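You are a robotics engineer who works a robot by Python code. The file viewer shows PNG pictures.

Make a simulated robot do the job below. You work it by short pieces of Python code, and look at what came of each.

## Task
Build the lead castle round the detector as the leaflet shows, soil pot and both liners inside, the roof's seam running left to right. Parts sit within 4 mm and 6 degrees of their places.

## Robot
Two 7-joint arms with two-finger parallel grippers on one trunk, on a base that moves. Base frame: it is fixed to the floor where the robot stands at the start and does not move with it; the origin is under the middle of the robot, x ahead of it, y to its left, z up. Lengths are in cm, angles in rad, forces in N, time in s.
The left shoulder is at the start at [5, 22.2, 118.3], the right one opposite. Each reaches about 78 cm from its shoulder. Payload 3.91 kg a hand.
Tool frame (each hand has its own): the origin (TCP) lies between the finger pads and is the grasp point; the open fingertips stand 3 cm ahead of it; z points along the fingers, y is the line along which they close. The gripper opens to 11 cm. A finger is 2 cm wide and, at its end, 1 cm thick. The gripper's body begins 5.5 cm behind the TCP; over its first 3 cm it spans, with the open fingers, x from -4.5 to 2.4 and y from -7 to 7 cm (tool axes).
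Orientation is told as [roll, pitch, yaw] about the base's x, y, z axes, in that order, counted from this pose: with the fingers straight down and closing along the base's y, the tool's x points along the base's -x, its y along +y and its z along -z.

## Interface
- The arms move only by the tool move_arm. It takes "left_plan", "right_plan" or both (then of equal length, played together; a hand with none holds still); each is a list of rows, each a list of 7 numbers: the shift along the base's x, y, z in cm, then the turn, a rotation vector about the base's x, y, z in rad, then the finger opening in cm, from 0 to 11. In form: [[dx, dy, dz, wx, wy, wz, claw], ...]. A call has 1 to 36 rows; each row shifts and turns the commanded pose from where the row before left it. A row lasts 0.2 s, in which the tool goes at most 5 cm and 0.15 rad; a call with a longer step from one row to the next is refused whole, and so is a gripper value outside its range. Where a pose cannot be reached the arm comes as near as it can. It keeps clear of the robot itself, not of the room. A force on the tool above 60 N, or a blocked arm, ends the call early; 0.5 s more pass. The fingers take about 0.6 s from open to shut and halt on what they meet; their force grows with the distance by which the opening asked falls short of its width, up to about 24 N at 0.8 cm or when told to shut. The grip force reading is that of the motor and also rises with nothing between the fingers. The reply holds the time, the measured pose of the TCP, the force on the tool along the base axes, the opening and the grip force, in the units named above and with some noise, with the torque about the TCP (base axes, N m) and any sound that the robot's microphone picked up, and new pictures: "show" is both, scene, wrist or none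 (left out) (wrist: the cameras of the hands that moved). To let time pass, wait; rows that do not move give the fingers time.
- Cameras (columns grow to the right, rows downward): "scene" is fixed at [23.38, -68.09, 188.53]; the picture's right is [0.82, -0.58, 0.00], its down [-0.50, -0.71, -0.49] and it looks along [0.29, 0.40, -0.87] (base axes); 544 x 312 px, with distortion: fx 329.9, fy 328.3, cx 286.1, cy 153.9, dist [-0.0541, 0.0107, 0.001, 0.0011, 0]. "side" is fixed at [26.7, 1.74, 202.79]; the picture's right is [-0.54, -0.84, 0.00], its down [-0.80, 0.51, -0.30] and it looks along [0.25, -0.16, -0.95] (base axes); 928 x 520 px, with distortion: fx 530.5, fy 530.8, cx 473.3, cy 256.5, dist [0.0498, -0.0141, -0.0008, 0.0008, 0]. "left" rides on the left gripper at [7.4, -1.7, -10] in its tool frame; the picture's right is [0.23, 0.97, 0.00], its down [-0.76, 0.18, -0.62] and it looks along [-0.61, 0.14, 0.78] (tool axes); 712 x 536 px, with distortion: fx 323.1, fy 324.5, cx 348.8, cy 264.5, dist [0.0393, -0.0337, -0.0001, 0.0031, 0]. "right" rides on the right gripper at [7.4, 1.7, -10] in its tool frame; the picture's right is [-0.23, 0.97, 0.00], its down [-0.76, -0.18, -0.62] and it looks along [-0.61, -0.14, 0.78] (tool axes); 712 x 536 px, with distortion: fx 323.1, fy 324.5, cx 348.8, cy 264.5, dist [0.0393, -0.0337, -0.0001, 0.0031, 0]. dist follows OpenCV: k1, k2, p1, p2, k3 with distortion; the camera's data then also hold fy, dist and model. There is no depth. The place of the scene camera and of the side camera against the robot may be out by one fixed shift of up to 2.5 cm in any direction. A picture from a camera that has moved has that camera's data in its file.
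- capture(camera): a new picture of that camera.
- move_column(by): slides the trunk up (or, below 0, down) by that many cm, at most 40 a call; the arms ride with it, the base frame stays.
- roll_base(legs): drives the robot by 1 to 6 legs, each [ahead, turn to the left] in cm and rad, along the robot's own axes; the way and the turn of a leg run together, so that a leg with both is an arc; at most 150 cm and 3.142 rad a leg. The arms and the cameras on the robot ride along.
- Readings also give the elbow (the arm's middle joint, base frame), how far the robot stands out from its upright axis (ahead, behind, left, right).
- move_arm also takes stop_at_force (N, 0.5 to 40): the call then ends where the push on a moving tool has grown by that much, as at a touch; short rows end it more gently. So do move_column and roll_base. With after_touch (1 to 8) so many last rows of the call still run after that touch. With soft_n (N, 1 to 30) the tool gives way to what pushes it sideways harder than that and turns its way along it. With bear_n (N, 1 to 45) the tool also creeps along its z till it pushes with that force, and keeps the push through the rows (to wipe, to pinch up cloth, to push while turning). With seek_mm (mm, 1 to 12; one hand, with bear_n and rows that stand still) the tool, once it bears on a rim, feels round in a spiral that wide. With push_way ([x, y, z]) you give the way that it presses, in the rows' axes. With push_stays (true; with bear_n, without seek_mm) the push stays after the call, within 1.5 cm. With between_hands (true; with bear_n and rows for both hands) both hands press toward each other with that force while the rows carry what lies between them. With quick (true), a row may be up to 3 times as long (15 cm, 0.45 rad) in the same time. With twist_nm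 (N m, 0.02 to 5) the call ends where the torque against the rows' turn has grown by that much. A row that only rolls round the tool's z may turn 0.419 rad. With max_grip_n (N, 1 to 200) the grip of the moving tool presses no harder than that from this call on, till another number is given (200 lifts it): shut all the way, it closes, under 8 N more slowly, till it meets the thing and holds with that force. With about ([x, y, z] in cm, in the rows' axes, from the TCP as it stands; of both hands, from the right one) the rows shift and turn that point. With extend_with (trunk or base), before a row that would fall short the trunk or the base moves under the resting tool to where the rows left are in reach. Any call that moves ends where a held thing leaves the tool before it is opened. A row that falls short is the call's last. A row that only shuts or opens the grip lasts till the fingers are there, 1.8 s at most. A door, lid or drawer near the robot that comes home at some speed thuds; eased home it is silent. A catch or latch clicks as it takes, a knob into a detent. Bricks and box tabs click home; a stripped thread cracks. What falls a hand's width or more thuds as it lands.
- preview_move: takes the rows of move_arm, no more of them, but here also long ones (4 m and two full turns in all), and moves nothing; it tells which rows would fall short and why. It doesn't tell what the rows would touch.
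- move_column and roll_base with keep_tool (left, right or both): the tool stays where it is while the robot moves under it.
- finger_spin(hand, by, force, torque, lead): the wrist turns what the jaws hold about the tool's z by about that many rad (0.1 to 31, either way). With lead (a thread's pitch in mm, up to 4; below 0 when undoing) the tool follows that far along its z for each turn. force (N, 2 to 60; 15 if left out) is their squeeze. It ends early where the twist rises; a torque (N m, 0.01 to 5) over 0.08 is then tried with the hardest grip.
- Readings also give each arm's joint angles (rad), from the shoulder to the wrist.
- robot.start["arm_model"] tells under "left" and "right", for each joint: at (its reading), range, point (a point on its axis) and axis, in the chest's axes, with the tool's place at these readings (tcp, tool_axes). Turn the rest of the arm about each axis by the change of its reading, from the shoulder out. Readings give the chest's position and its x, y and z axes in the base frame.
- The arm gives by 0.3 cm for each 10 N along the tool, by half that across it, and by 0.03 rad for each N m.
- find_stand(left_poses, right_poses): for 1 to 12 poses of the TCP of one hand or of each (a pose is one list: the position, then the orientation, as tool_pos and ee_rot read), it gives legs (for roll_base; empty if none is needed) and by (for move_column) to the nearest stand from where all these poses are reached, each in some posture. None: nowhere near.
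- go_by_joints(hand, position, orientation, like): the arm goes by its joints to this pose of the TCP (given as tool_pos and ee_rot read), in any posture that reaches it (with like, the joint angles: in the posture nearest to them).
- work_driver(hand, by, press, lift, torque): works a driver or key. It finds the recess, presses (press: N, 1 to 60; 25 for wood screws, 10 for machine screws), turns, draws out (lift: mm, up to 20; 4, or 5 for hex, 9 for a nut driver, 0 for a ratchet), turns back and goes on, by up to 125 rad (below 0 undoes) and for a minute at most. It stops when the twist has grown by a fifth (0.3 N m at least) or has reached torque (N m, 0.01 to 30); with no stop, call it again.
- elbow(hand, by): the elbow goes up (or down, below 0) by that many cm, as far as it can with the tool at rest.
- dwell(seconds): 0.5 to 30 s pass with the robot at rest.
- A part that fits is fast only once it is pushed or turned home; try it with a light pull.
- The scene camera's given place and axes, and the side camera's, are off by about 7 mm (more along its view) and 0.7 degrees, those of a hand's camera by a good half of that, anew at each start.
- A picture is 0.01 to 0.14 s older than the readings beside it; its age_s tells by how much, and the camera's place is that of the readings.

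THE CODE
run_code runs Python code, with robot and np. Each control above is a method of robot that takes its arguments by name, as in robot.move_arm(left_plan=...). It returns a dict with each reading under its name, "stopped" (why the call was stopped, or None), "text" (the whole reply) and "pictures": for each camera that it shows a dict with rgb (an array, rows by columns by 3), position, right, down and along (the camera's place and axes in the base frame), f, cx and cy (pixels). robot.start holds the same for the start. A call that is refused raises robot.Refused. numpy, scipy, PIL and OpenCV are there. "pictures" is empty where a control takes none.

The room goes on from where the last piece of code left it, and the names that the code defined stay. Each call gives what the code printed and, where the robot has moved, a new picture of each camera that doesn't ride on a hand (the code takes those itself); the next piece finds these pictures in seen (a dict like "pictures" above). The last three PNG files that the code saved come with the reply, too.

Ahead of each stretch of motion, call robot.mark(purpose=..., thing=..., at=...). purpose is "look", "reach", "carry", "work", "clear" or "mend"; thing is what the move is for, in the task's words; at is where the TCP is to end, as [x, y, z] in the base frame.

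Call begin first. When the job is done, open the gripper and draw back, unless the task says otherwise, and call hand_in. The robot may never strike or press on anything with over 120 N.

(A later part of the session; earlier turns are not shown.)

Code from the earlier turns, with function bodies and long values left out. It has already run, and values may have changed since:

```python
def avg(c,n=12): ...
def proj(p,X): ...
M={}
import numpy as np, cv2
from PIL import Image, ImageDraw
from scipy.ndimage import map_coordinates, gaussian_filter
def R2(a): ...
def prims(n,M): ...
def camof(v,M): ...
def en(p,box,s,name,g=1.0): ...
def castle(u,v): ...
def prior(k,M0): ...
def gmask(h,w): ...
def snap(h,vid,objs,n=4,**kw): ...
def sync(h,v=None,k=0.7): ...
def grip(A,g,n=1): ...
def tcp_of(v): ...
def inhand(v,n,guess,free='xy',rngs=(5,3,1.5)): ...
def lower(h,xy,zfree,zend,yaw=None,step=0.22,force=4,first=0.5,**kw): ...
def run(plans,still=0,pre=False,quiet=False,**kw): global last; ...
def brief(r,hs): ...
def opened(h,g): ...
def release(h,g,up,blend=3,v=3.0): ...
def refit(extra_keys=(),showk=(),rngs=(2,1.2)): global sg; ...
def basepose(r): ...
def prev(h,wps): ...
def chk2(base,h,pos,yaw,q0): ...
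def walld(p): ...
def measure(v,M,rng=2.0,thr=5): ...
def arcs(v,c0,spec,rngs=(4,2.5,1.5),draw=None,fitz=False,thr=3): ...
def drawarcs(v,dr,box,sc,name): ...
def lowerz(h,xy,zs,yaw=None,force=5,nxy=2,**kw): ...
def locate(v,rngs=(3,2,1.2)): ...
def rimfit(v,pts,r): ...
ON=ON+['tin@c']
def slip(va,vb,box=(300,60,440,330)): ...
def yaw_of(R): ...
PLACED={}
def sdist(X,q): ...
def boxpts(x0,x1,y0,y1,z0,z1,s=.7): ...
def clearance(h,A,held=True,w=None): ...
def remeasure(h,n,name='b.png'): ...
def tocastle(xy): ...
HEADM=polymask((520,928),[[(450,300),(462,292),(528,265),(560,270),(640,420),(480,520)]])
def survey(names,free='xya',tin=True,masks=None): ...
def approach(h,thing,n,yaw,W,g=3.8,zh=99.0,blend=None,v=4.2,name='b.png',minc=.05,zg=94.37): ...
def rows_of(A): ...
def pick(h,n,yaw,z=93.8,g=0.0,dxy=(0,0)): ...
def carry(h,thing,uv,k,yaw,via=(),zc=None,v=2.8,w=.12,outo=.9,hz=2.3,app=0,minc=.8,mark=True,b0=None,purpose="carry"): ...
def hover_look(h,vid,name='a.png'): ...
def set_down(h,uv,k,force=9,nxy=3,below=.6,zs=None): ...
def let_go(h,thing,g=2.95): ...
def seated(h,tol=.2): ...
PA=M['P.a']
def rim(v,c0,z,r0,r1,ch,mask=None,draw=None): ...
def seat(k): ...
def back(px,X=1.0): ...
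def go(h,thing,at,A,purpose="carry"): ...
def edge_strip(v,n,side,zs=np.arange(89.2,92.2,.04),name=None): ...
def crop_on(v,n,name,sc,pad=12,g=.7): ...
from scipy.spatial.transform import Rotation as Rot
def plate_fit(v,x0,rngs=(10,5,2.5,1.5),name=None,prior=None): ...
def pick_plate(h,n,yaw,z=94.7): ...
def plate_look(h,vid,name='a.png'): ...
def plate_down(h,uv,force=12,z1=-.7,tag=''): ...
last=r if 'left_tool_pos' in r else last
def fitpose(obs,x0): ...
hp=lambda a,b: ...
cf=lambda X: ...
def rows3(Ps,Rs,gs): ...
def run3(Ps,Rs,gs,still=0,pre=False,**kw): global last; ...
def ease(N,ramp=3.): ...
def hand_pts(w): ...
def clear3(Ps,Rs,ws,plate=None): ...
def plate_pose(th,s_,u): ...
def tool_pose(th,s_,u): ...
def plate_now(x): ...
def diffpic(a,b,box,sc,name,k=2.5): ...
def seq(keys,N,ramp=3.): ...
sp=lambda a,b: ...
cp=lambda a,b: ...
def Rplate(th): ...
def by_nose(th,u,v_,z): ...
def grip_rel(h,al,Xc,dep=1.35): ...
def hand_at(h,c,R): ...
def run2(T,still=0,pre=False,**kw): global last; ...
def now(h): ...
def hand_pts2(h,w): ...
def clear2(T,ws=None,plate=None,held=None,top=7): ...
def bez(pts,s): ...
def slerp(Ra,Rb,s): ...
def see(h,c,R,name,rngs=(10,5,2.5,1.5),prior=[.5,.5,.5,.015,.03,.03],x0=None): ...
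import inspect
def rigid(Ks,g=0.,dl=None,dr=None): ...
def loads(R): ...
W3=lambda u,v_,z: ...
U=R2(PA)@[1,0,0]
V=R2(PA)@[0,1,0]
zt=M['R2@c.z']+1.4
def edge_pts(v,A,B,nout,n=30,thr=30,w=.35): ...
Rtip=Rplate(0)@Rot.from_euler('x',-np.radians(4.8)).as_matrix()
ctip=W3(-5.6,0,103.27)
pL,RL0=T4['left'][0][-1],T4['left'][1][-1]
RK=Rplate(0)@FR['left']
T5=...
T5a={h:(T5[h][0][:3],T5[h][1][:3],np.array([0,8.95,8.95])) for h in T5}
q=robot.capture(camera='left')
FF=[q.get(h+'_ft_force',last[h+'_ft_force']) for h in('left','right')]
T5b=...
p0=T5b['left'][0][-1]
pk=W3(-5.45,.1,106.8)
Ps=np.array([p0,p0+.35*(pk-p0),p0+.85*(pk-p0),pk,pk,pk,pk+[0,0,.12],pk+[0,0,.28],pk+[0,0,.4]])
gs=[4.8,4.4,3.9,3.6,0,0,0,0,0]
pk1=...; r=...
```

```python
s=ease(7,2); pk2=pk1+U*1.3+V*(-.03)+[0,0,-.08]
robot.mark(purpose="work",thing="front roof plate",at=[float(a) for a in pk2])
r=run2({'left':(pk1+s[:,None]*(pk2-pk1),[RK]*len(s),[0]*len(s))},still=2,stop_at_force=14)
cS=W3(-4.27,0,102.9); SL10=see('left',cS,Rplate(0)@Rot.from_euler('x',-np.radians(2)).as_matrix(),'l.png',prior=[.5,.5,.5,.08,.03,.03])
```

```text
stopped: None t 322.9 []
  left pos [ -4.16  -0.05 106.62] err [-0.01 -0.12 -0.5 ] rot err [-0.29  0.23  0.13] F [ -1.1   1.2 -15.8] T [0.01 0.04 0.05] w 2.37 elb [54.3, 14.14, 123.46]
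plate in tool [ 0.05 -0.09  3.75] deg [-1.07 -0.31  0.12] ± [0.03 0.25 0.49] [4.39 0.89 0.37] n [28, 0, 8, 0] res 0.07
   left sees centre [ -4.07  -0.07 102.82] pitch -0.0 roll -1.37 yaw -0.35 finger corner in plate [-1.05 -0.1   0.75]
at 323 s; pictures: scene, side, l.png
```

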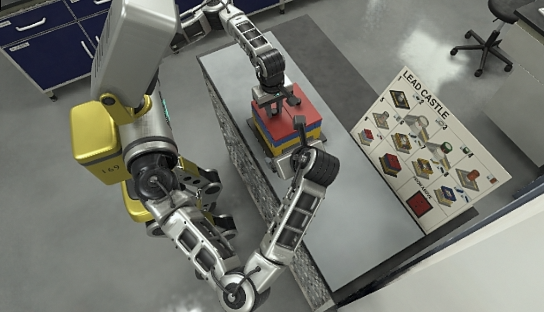

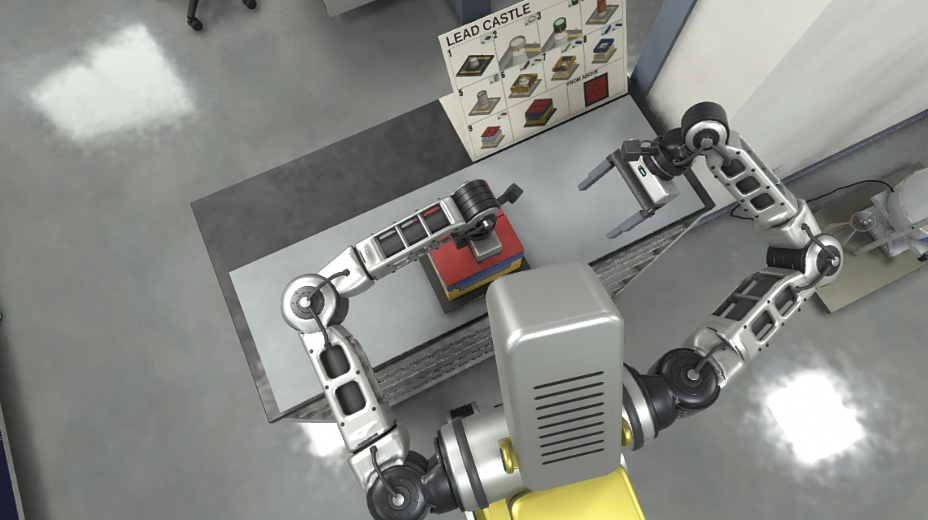

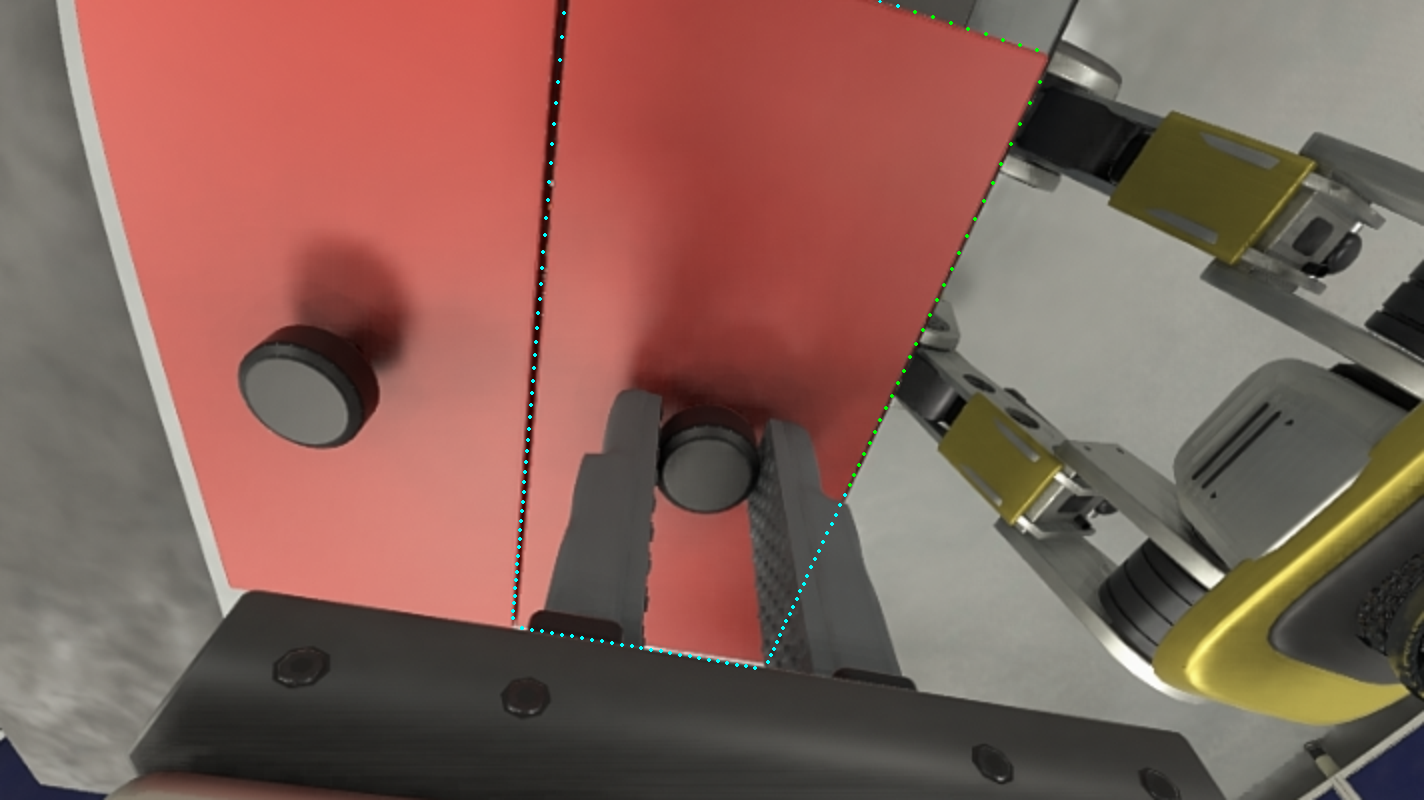

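```python
v=SL10[0]; cam=camof(v,M); print('camera',cf(cam['position']))
im=v['p']['f32']; red=im[...,0]
for vv in(-7,-5,-3,0,3,6):
    us=np.arange(-.6,.6,.01); X=np.array([W3(a,vv,102.83) for a in us]); uv=proj(cam,X); I=map_coordinates(red,[uv[:,1],uv[:,0]],order=1)
    a,b=I[:15].mean(),I[-15:].mean(); k=I.argmin(); lo=us[:k][np.where(I[:k]>(a+I[k])/2)[0][-1]]; hi=us[k:][np.where(I[k:]>(b+I[k])/2)[0][0]]
    print('v',vv,'seam from',lo.round(2),'to',hi.round(2))
e,t=edge_pts(v,W3(8.55,-8,zt),W3(8.55,8,zt),U); print('R2 far edge',np.polyfit(t*16-8,8.55+e,1).round(3),len(e))
e,t=edge_pts(v,W3(-8.35,-8,zt),W3(-8.35,8,zt),-U); print('R1 front edge',np.polyfit(t*16-8,-8.35-e,1).round(3),len(e))
e,t=edge_pts(v,W3(-8,-8.5,zt),W3(-1,-8.5,zt),-V); print('R1 right end',np.round(-8.5-np.median(e),3),len(e))
e,t=edge_pts(v,W3(1,8.5,zt),W3(8.2,8.5,zt),V,w=.3); print('R2 left end',np.round(8.5+np.median(e),3) if len(e) else None,len(e))
print([ (n,tocastle([M[n+'.x'],M[n+'.y']]).round(2),PLACED[n][0]) for n in('B1@c','B3@c','R2@c')])
```

```text
camera [ -2.04  -7.84 116.94]
v -7 seam from 0.0 to 0.2
v -5 seam from 0.01 to 0.19
v -3 seam from 0.0 to 0.18
v 0 seam from 0.0 to 0.19
v 3 seam from 0.0 to 0.18
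v 6 seam from 0.01 to 0.17
R2 far edge [-0.    8.43] 24
R1 front edge [ 0.   -8.29] 17
R1 right end -8.549 7
R2 left end None 0
[('B1@c', array([ 7.27, -0.  ]), (7.27, 0)), ('B3@c', array([-7.27,  0.  ]), (-7.27, 0)), ('R2@c', array([4.35, 0.01]), (4.25, 0))]
at 323 s; pictures: none, as the robot has not moved
```

```python
pk3=pk2+U*(-.06)+V*.04+[0,0,-.62]; s=ease(4,1.5)
robot.mark(purpose="carry",thing="front roof plate",at=[float(a) for a in pk3])
r=run2({'left':(pk2+s[:,None]*(pk3-pk2),[RK]*len(s),[0]*len(s))},still=2)
pl=avg('left',4); pr=avg('right',6)
Image.fromarray(pl['rgb']).crop((0,0,712,400)).resize((1424,800),Image.BICUBIC).save('l.png'); Image.fromarray(pr['rgb']).crop((0,0,712,400)).resize((1424,800),Image.BICUBIC).save('r.png')
```

```text
stopped: None t 324.2 []
  left pos [ -4.14  -0.03 106.63] err [ 0.07 -0.14  0.13] rot err [-0.12  0.34  0.19] F [-0.3  0.6  2. ] T [0.01 0.04 0.02] w 2.39 elb [54.26, 14.04, 123.01]
left 3.9000638
right 5.2789755
at 324 s; pictures: scene, side, l.png, r.png
```

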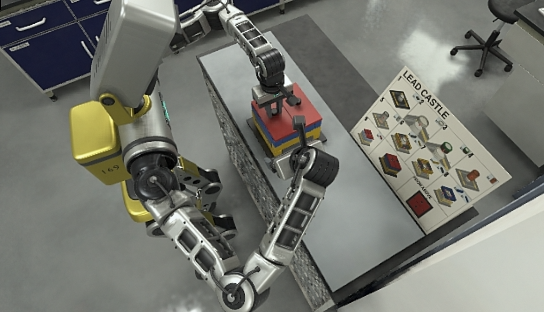

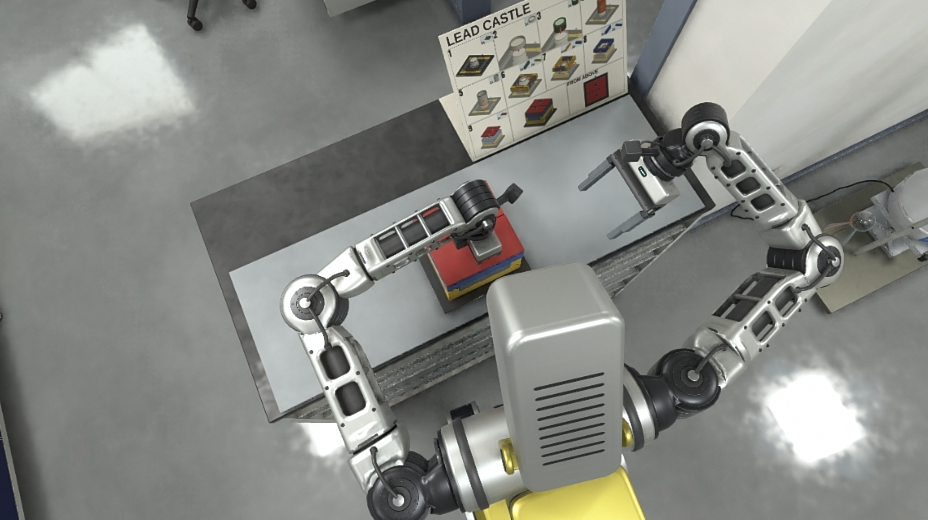

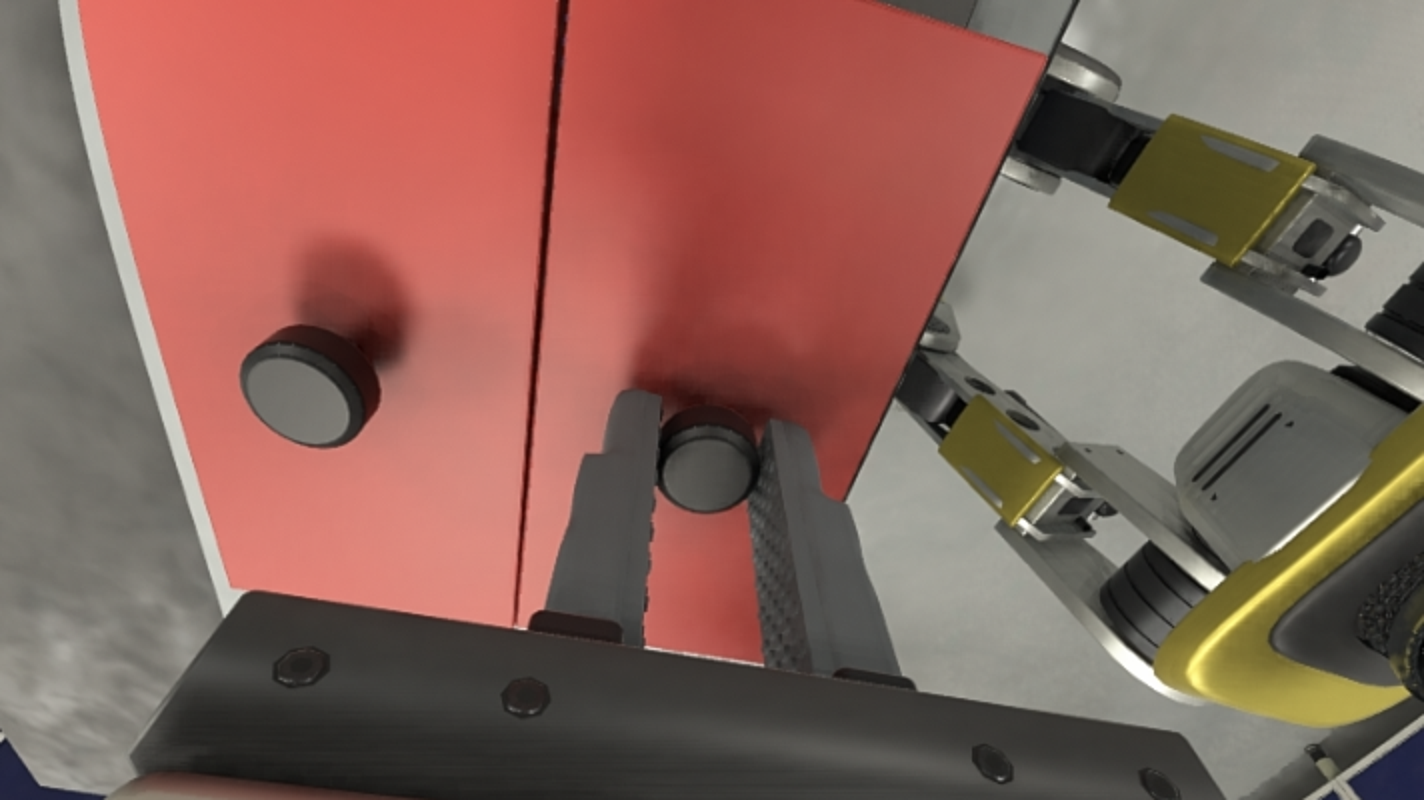

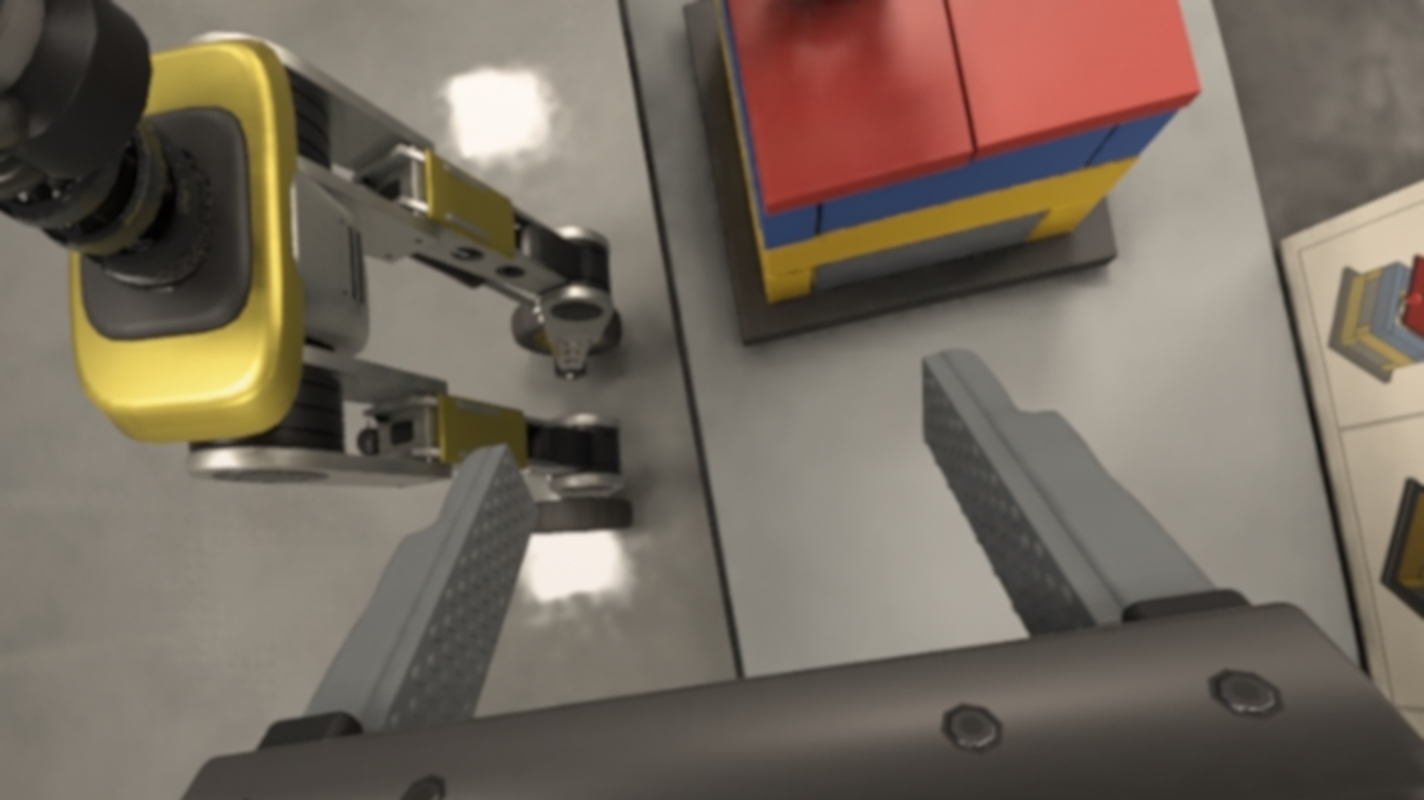

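```python
s=ease(10,3); pe=W3(-10,22,118)
Ph=bez([pk3,pk3+[0,0,8],W3(-6,8,118),pe],s)
T6={'left':(np.vstack([[pk3]*2,Ph]),[RK]*(len(s)+2),np.r_[0,4.6,np.interp(s,[0,.25,.8],[4.6,4.6,9])])}
clear2({'left':(T6['left'][0][2:],T6['left'][1][2:],T6['left'][2][2:])},plate=(W3(-4.17,0,102.83),Rplate(0)))
t=run2(T6,pre=True)
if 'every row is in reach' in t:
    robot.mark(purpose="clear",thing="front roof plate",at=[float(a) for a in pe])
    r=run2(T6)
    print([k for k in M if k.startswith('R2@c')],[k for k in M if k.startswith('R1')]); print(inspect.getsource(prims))
```

```text
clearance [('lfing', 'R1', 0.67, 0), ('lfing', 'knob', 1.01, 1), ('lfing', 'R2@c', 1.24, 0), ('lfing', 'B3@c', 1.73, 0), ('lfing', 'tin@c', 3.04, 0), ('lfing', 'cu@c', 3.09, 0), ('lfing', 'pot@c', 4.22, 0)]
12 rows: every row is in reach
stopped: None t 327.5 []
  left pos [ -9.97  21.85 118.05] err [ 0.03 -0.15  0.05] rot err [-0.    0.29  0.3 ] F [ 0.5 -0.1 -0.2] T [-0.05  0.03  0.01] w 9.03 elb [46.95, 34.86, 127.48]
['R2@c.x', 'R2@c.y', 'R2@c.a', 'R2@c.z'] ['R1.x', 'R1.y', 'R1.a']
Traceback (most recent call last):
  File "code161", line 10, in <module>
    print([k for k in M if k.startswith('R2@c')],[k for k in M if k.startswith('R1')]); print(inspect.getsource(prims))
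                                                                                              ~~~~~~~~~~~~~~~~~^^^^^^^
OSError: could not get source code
at 327 s; pictures: scene, side
```

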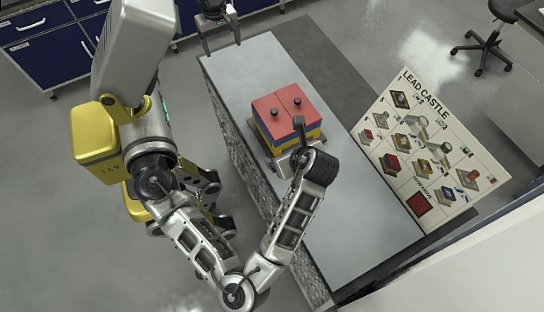

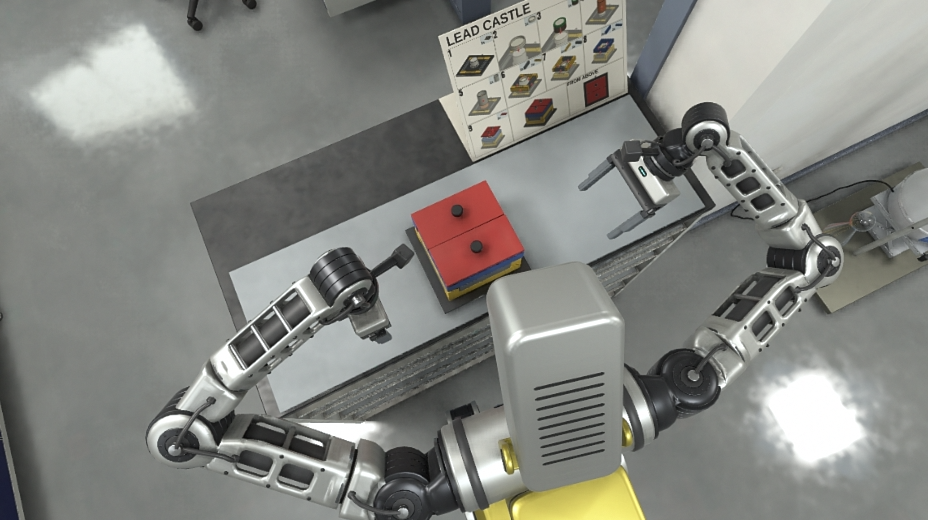

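```python
xy=castle(-4.17,-.05); M.update({'R1@c.x':xy[0],'R1@c.y':xy[1],'R1@c.z':M['R2@c.z'],'R1@c.a':PA+np.pi/2})
if 'R1@c' not in ON: ON.append('R1@c')
PLACED['R1@c']=((-4.25,0),PLACED['R2@c'][1])
ps=avg('side',10); pc=avg('scene',10); pr=avg('right',10)
en(ps,(390,160,560,330),6,'side.png'); en(pc,(230,70,350,190),8,'scene.png'); en(pr,(320,0,620,200),4,'r.png')
mk=np.zeros((312,544),bool); mk[113:152,290:310]=True; mk[145:200,268:345]=True
try:
    us,uc,M2=survey(['R1@c','R2@c','B3@c','B4@c','B1@c'],tin=False,masks=(HEADM,mk))
except Exception as e: print('survey',repr(e))
```

```text
side 0.71651244
scene 0.70652014
right 3.8816276
[('s_a', 106, 0.16), ('s_b', 106, 0.29)]
R1@c off its place [ 0.06 -0.11] dz 0.0 yaw 0.28 ± 0.04 0.04
R2@c off its place [0.09 0.  ] dz 0.0 yaw 0.02 ± 0.04 0.04
B3@c off its place [0.17 0.06] dz 0.0 yaw 0.36 ± 0.2 0.1
B4@c off its place [-0.14 -0.03] dz 0.0 yaw -0.39 ± 0.38 0.14
B1@c off its place [-0.18  0.02] dz 0.0 yaw 0.92 ± 0.75 0.13
at 327 s; pictures: side.png, scene.png, r.png
```

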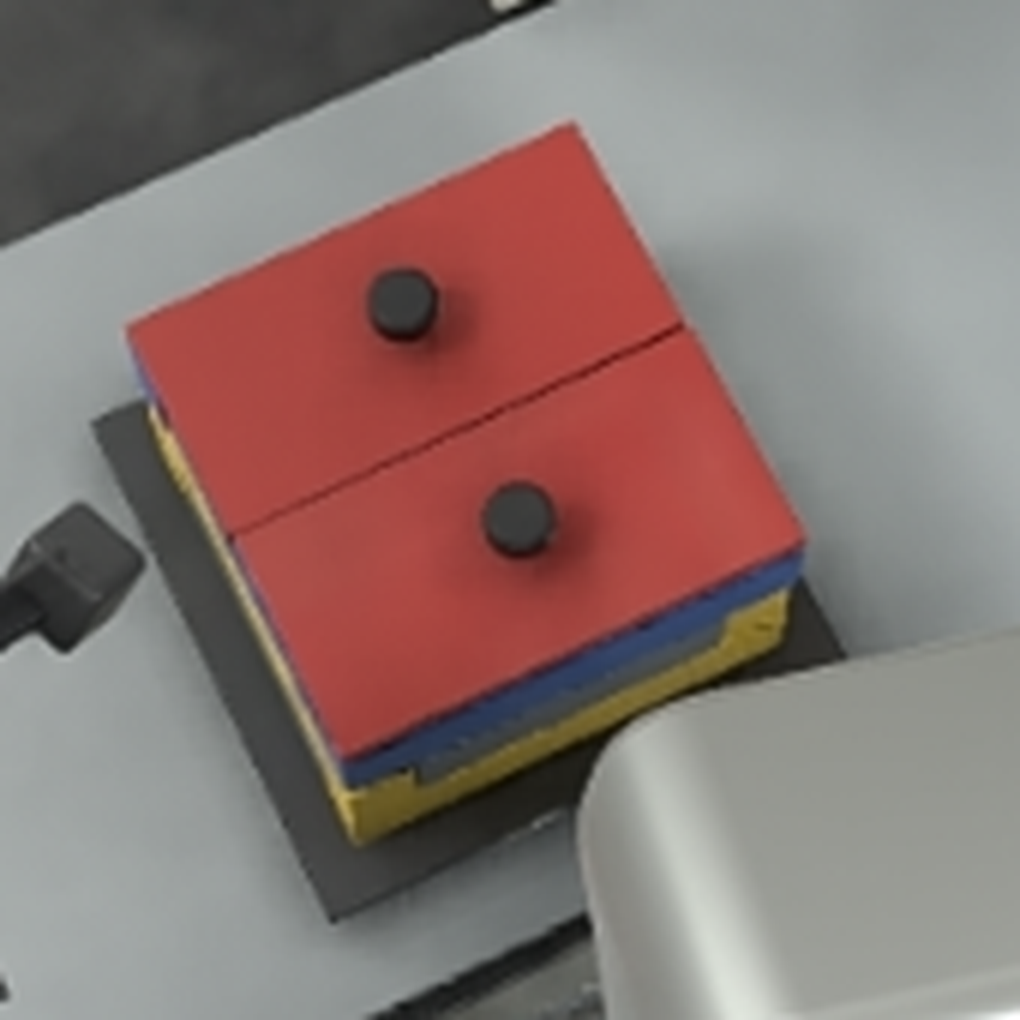

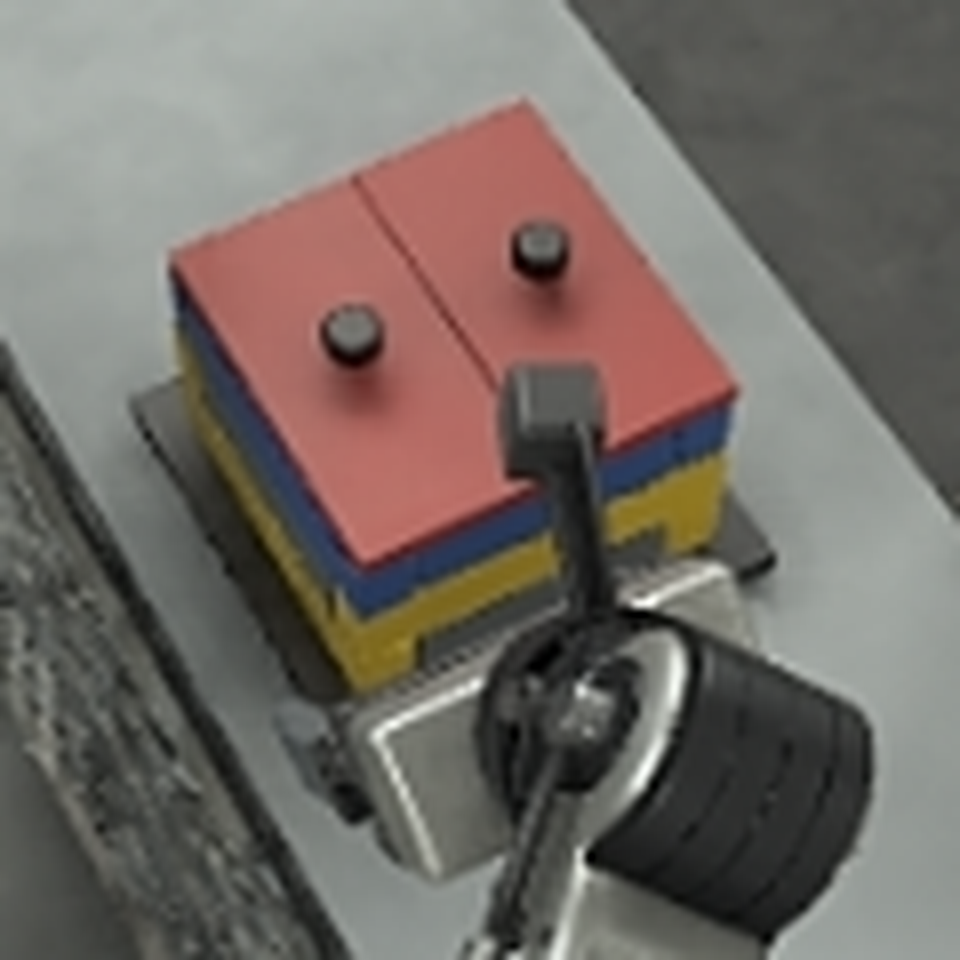

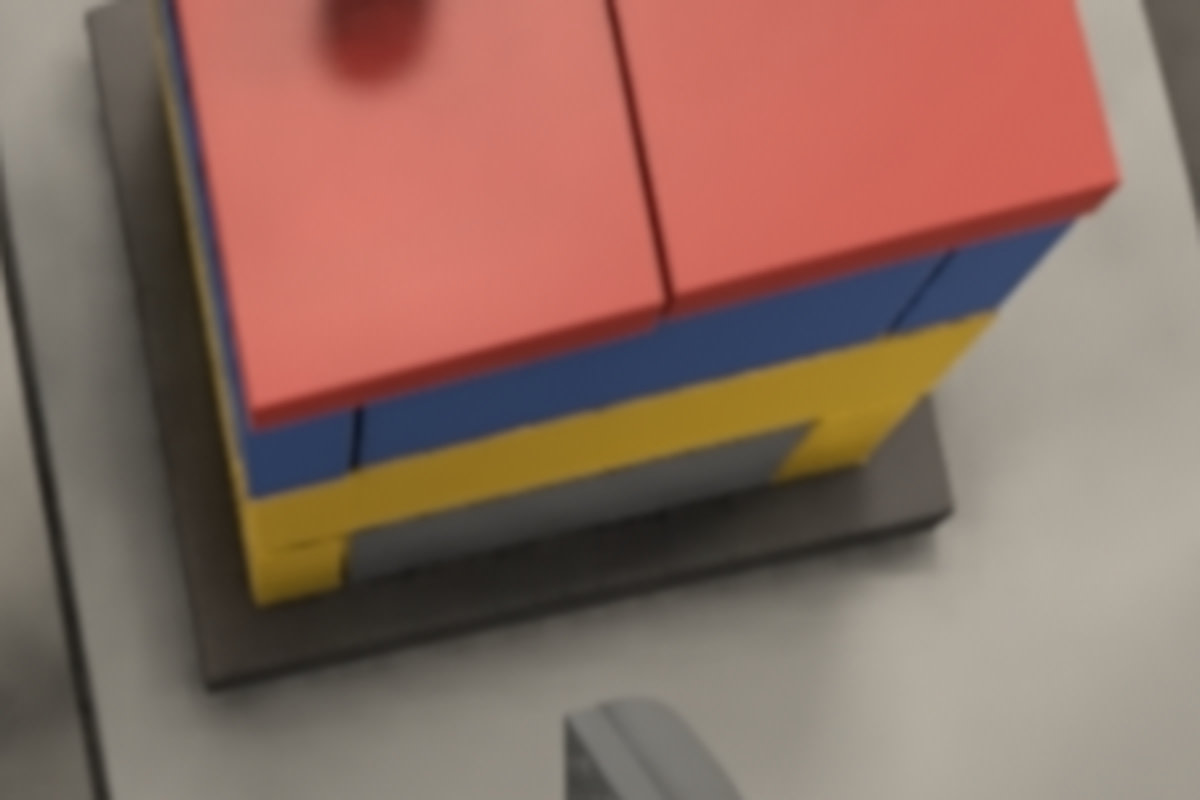

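```python
en(ps,(430,0,640,170),6,'side.png'); en(pc,(345,60,520,240),6,'scene.png')
```

```text
at 327 s; pictures: side.png, scene.png
```

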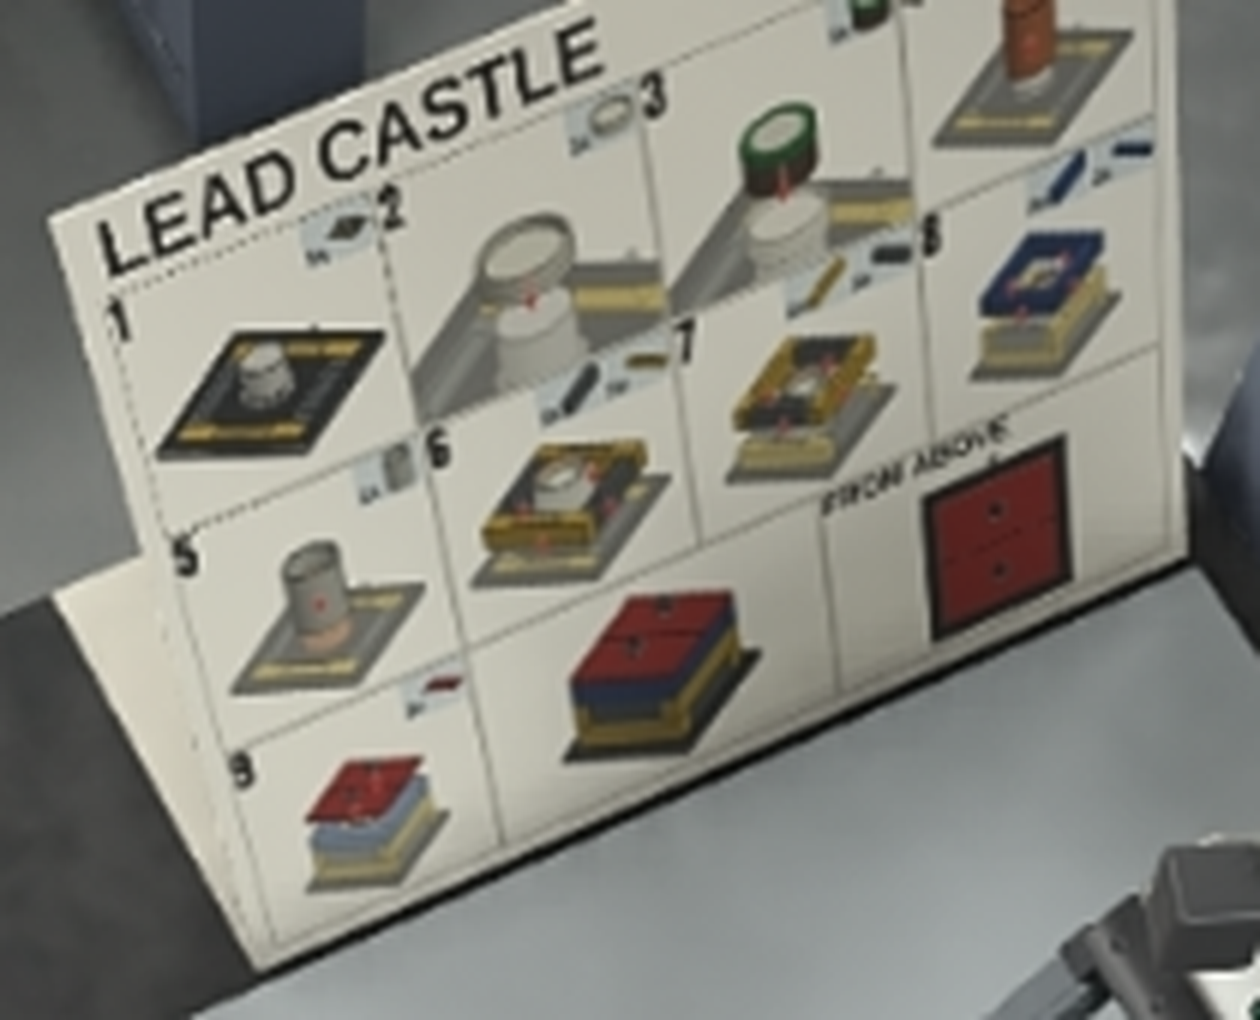

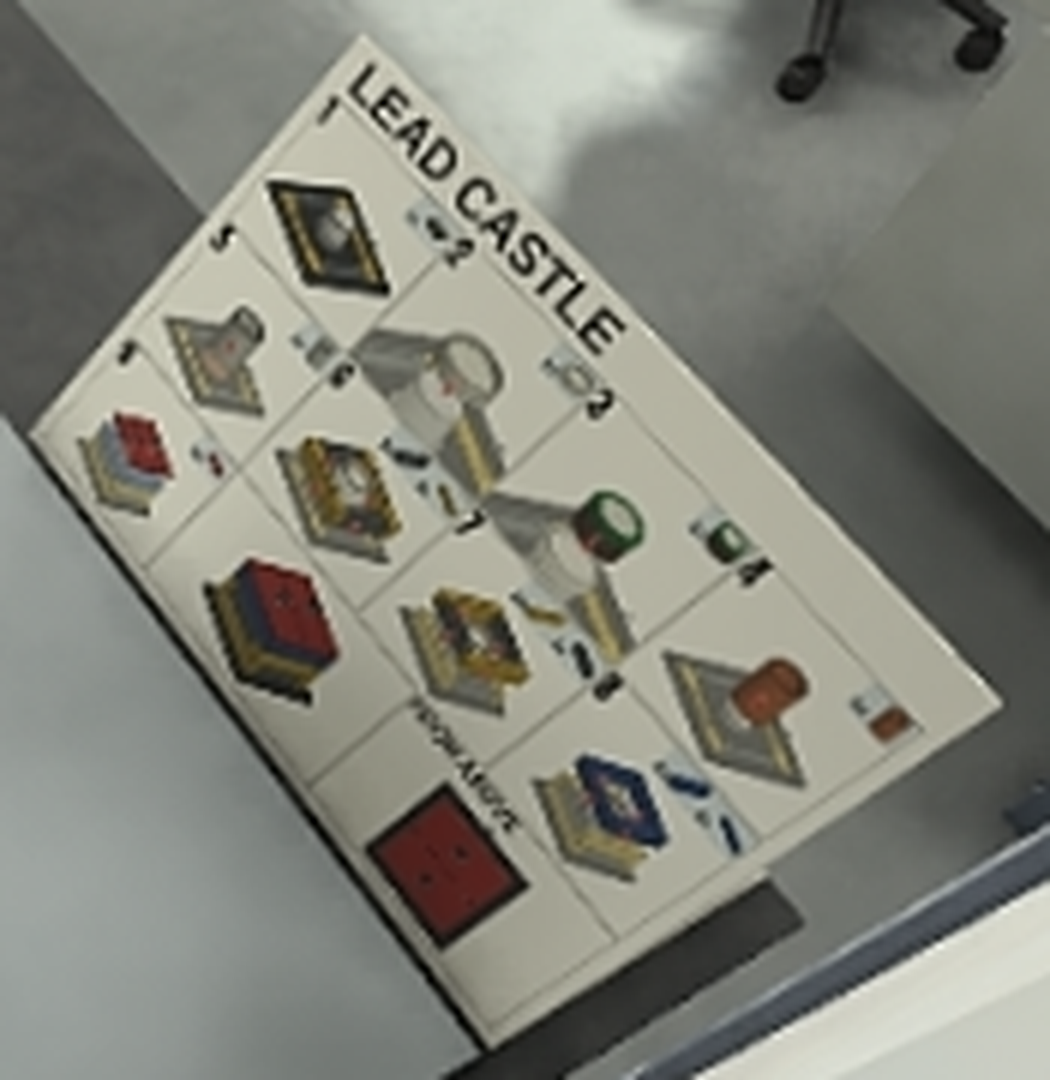

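Request:
hand_in()

```text
Handed in.
```

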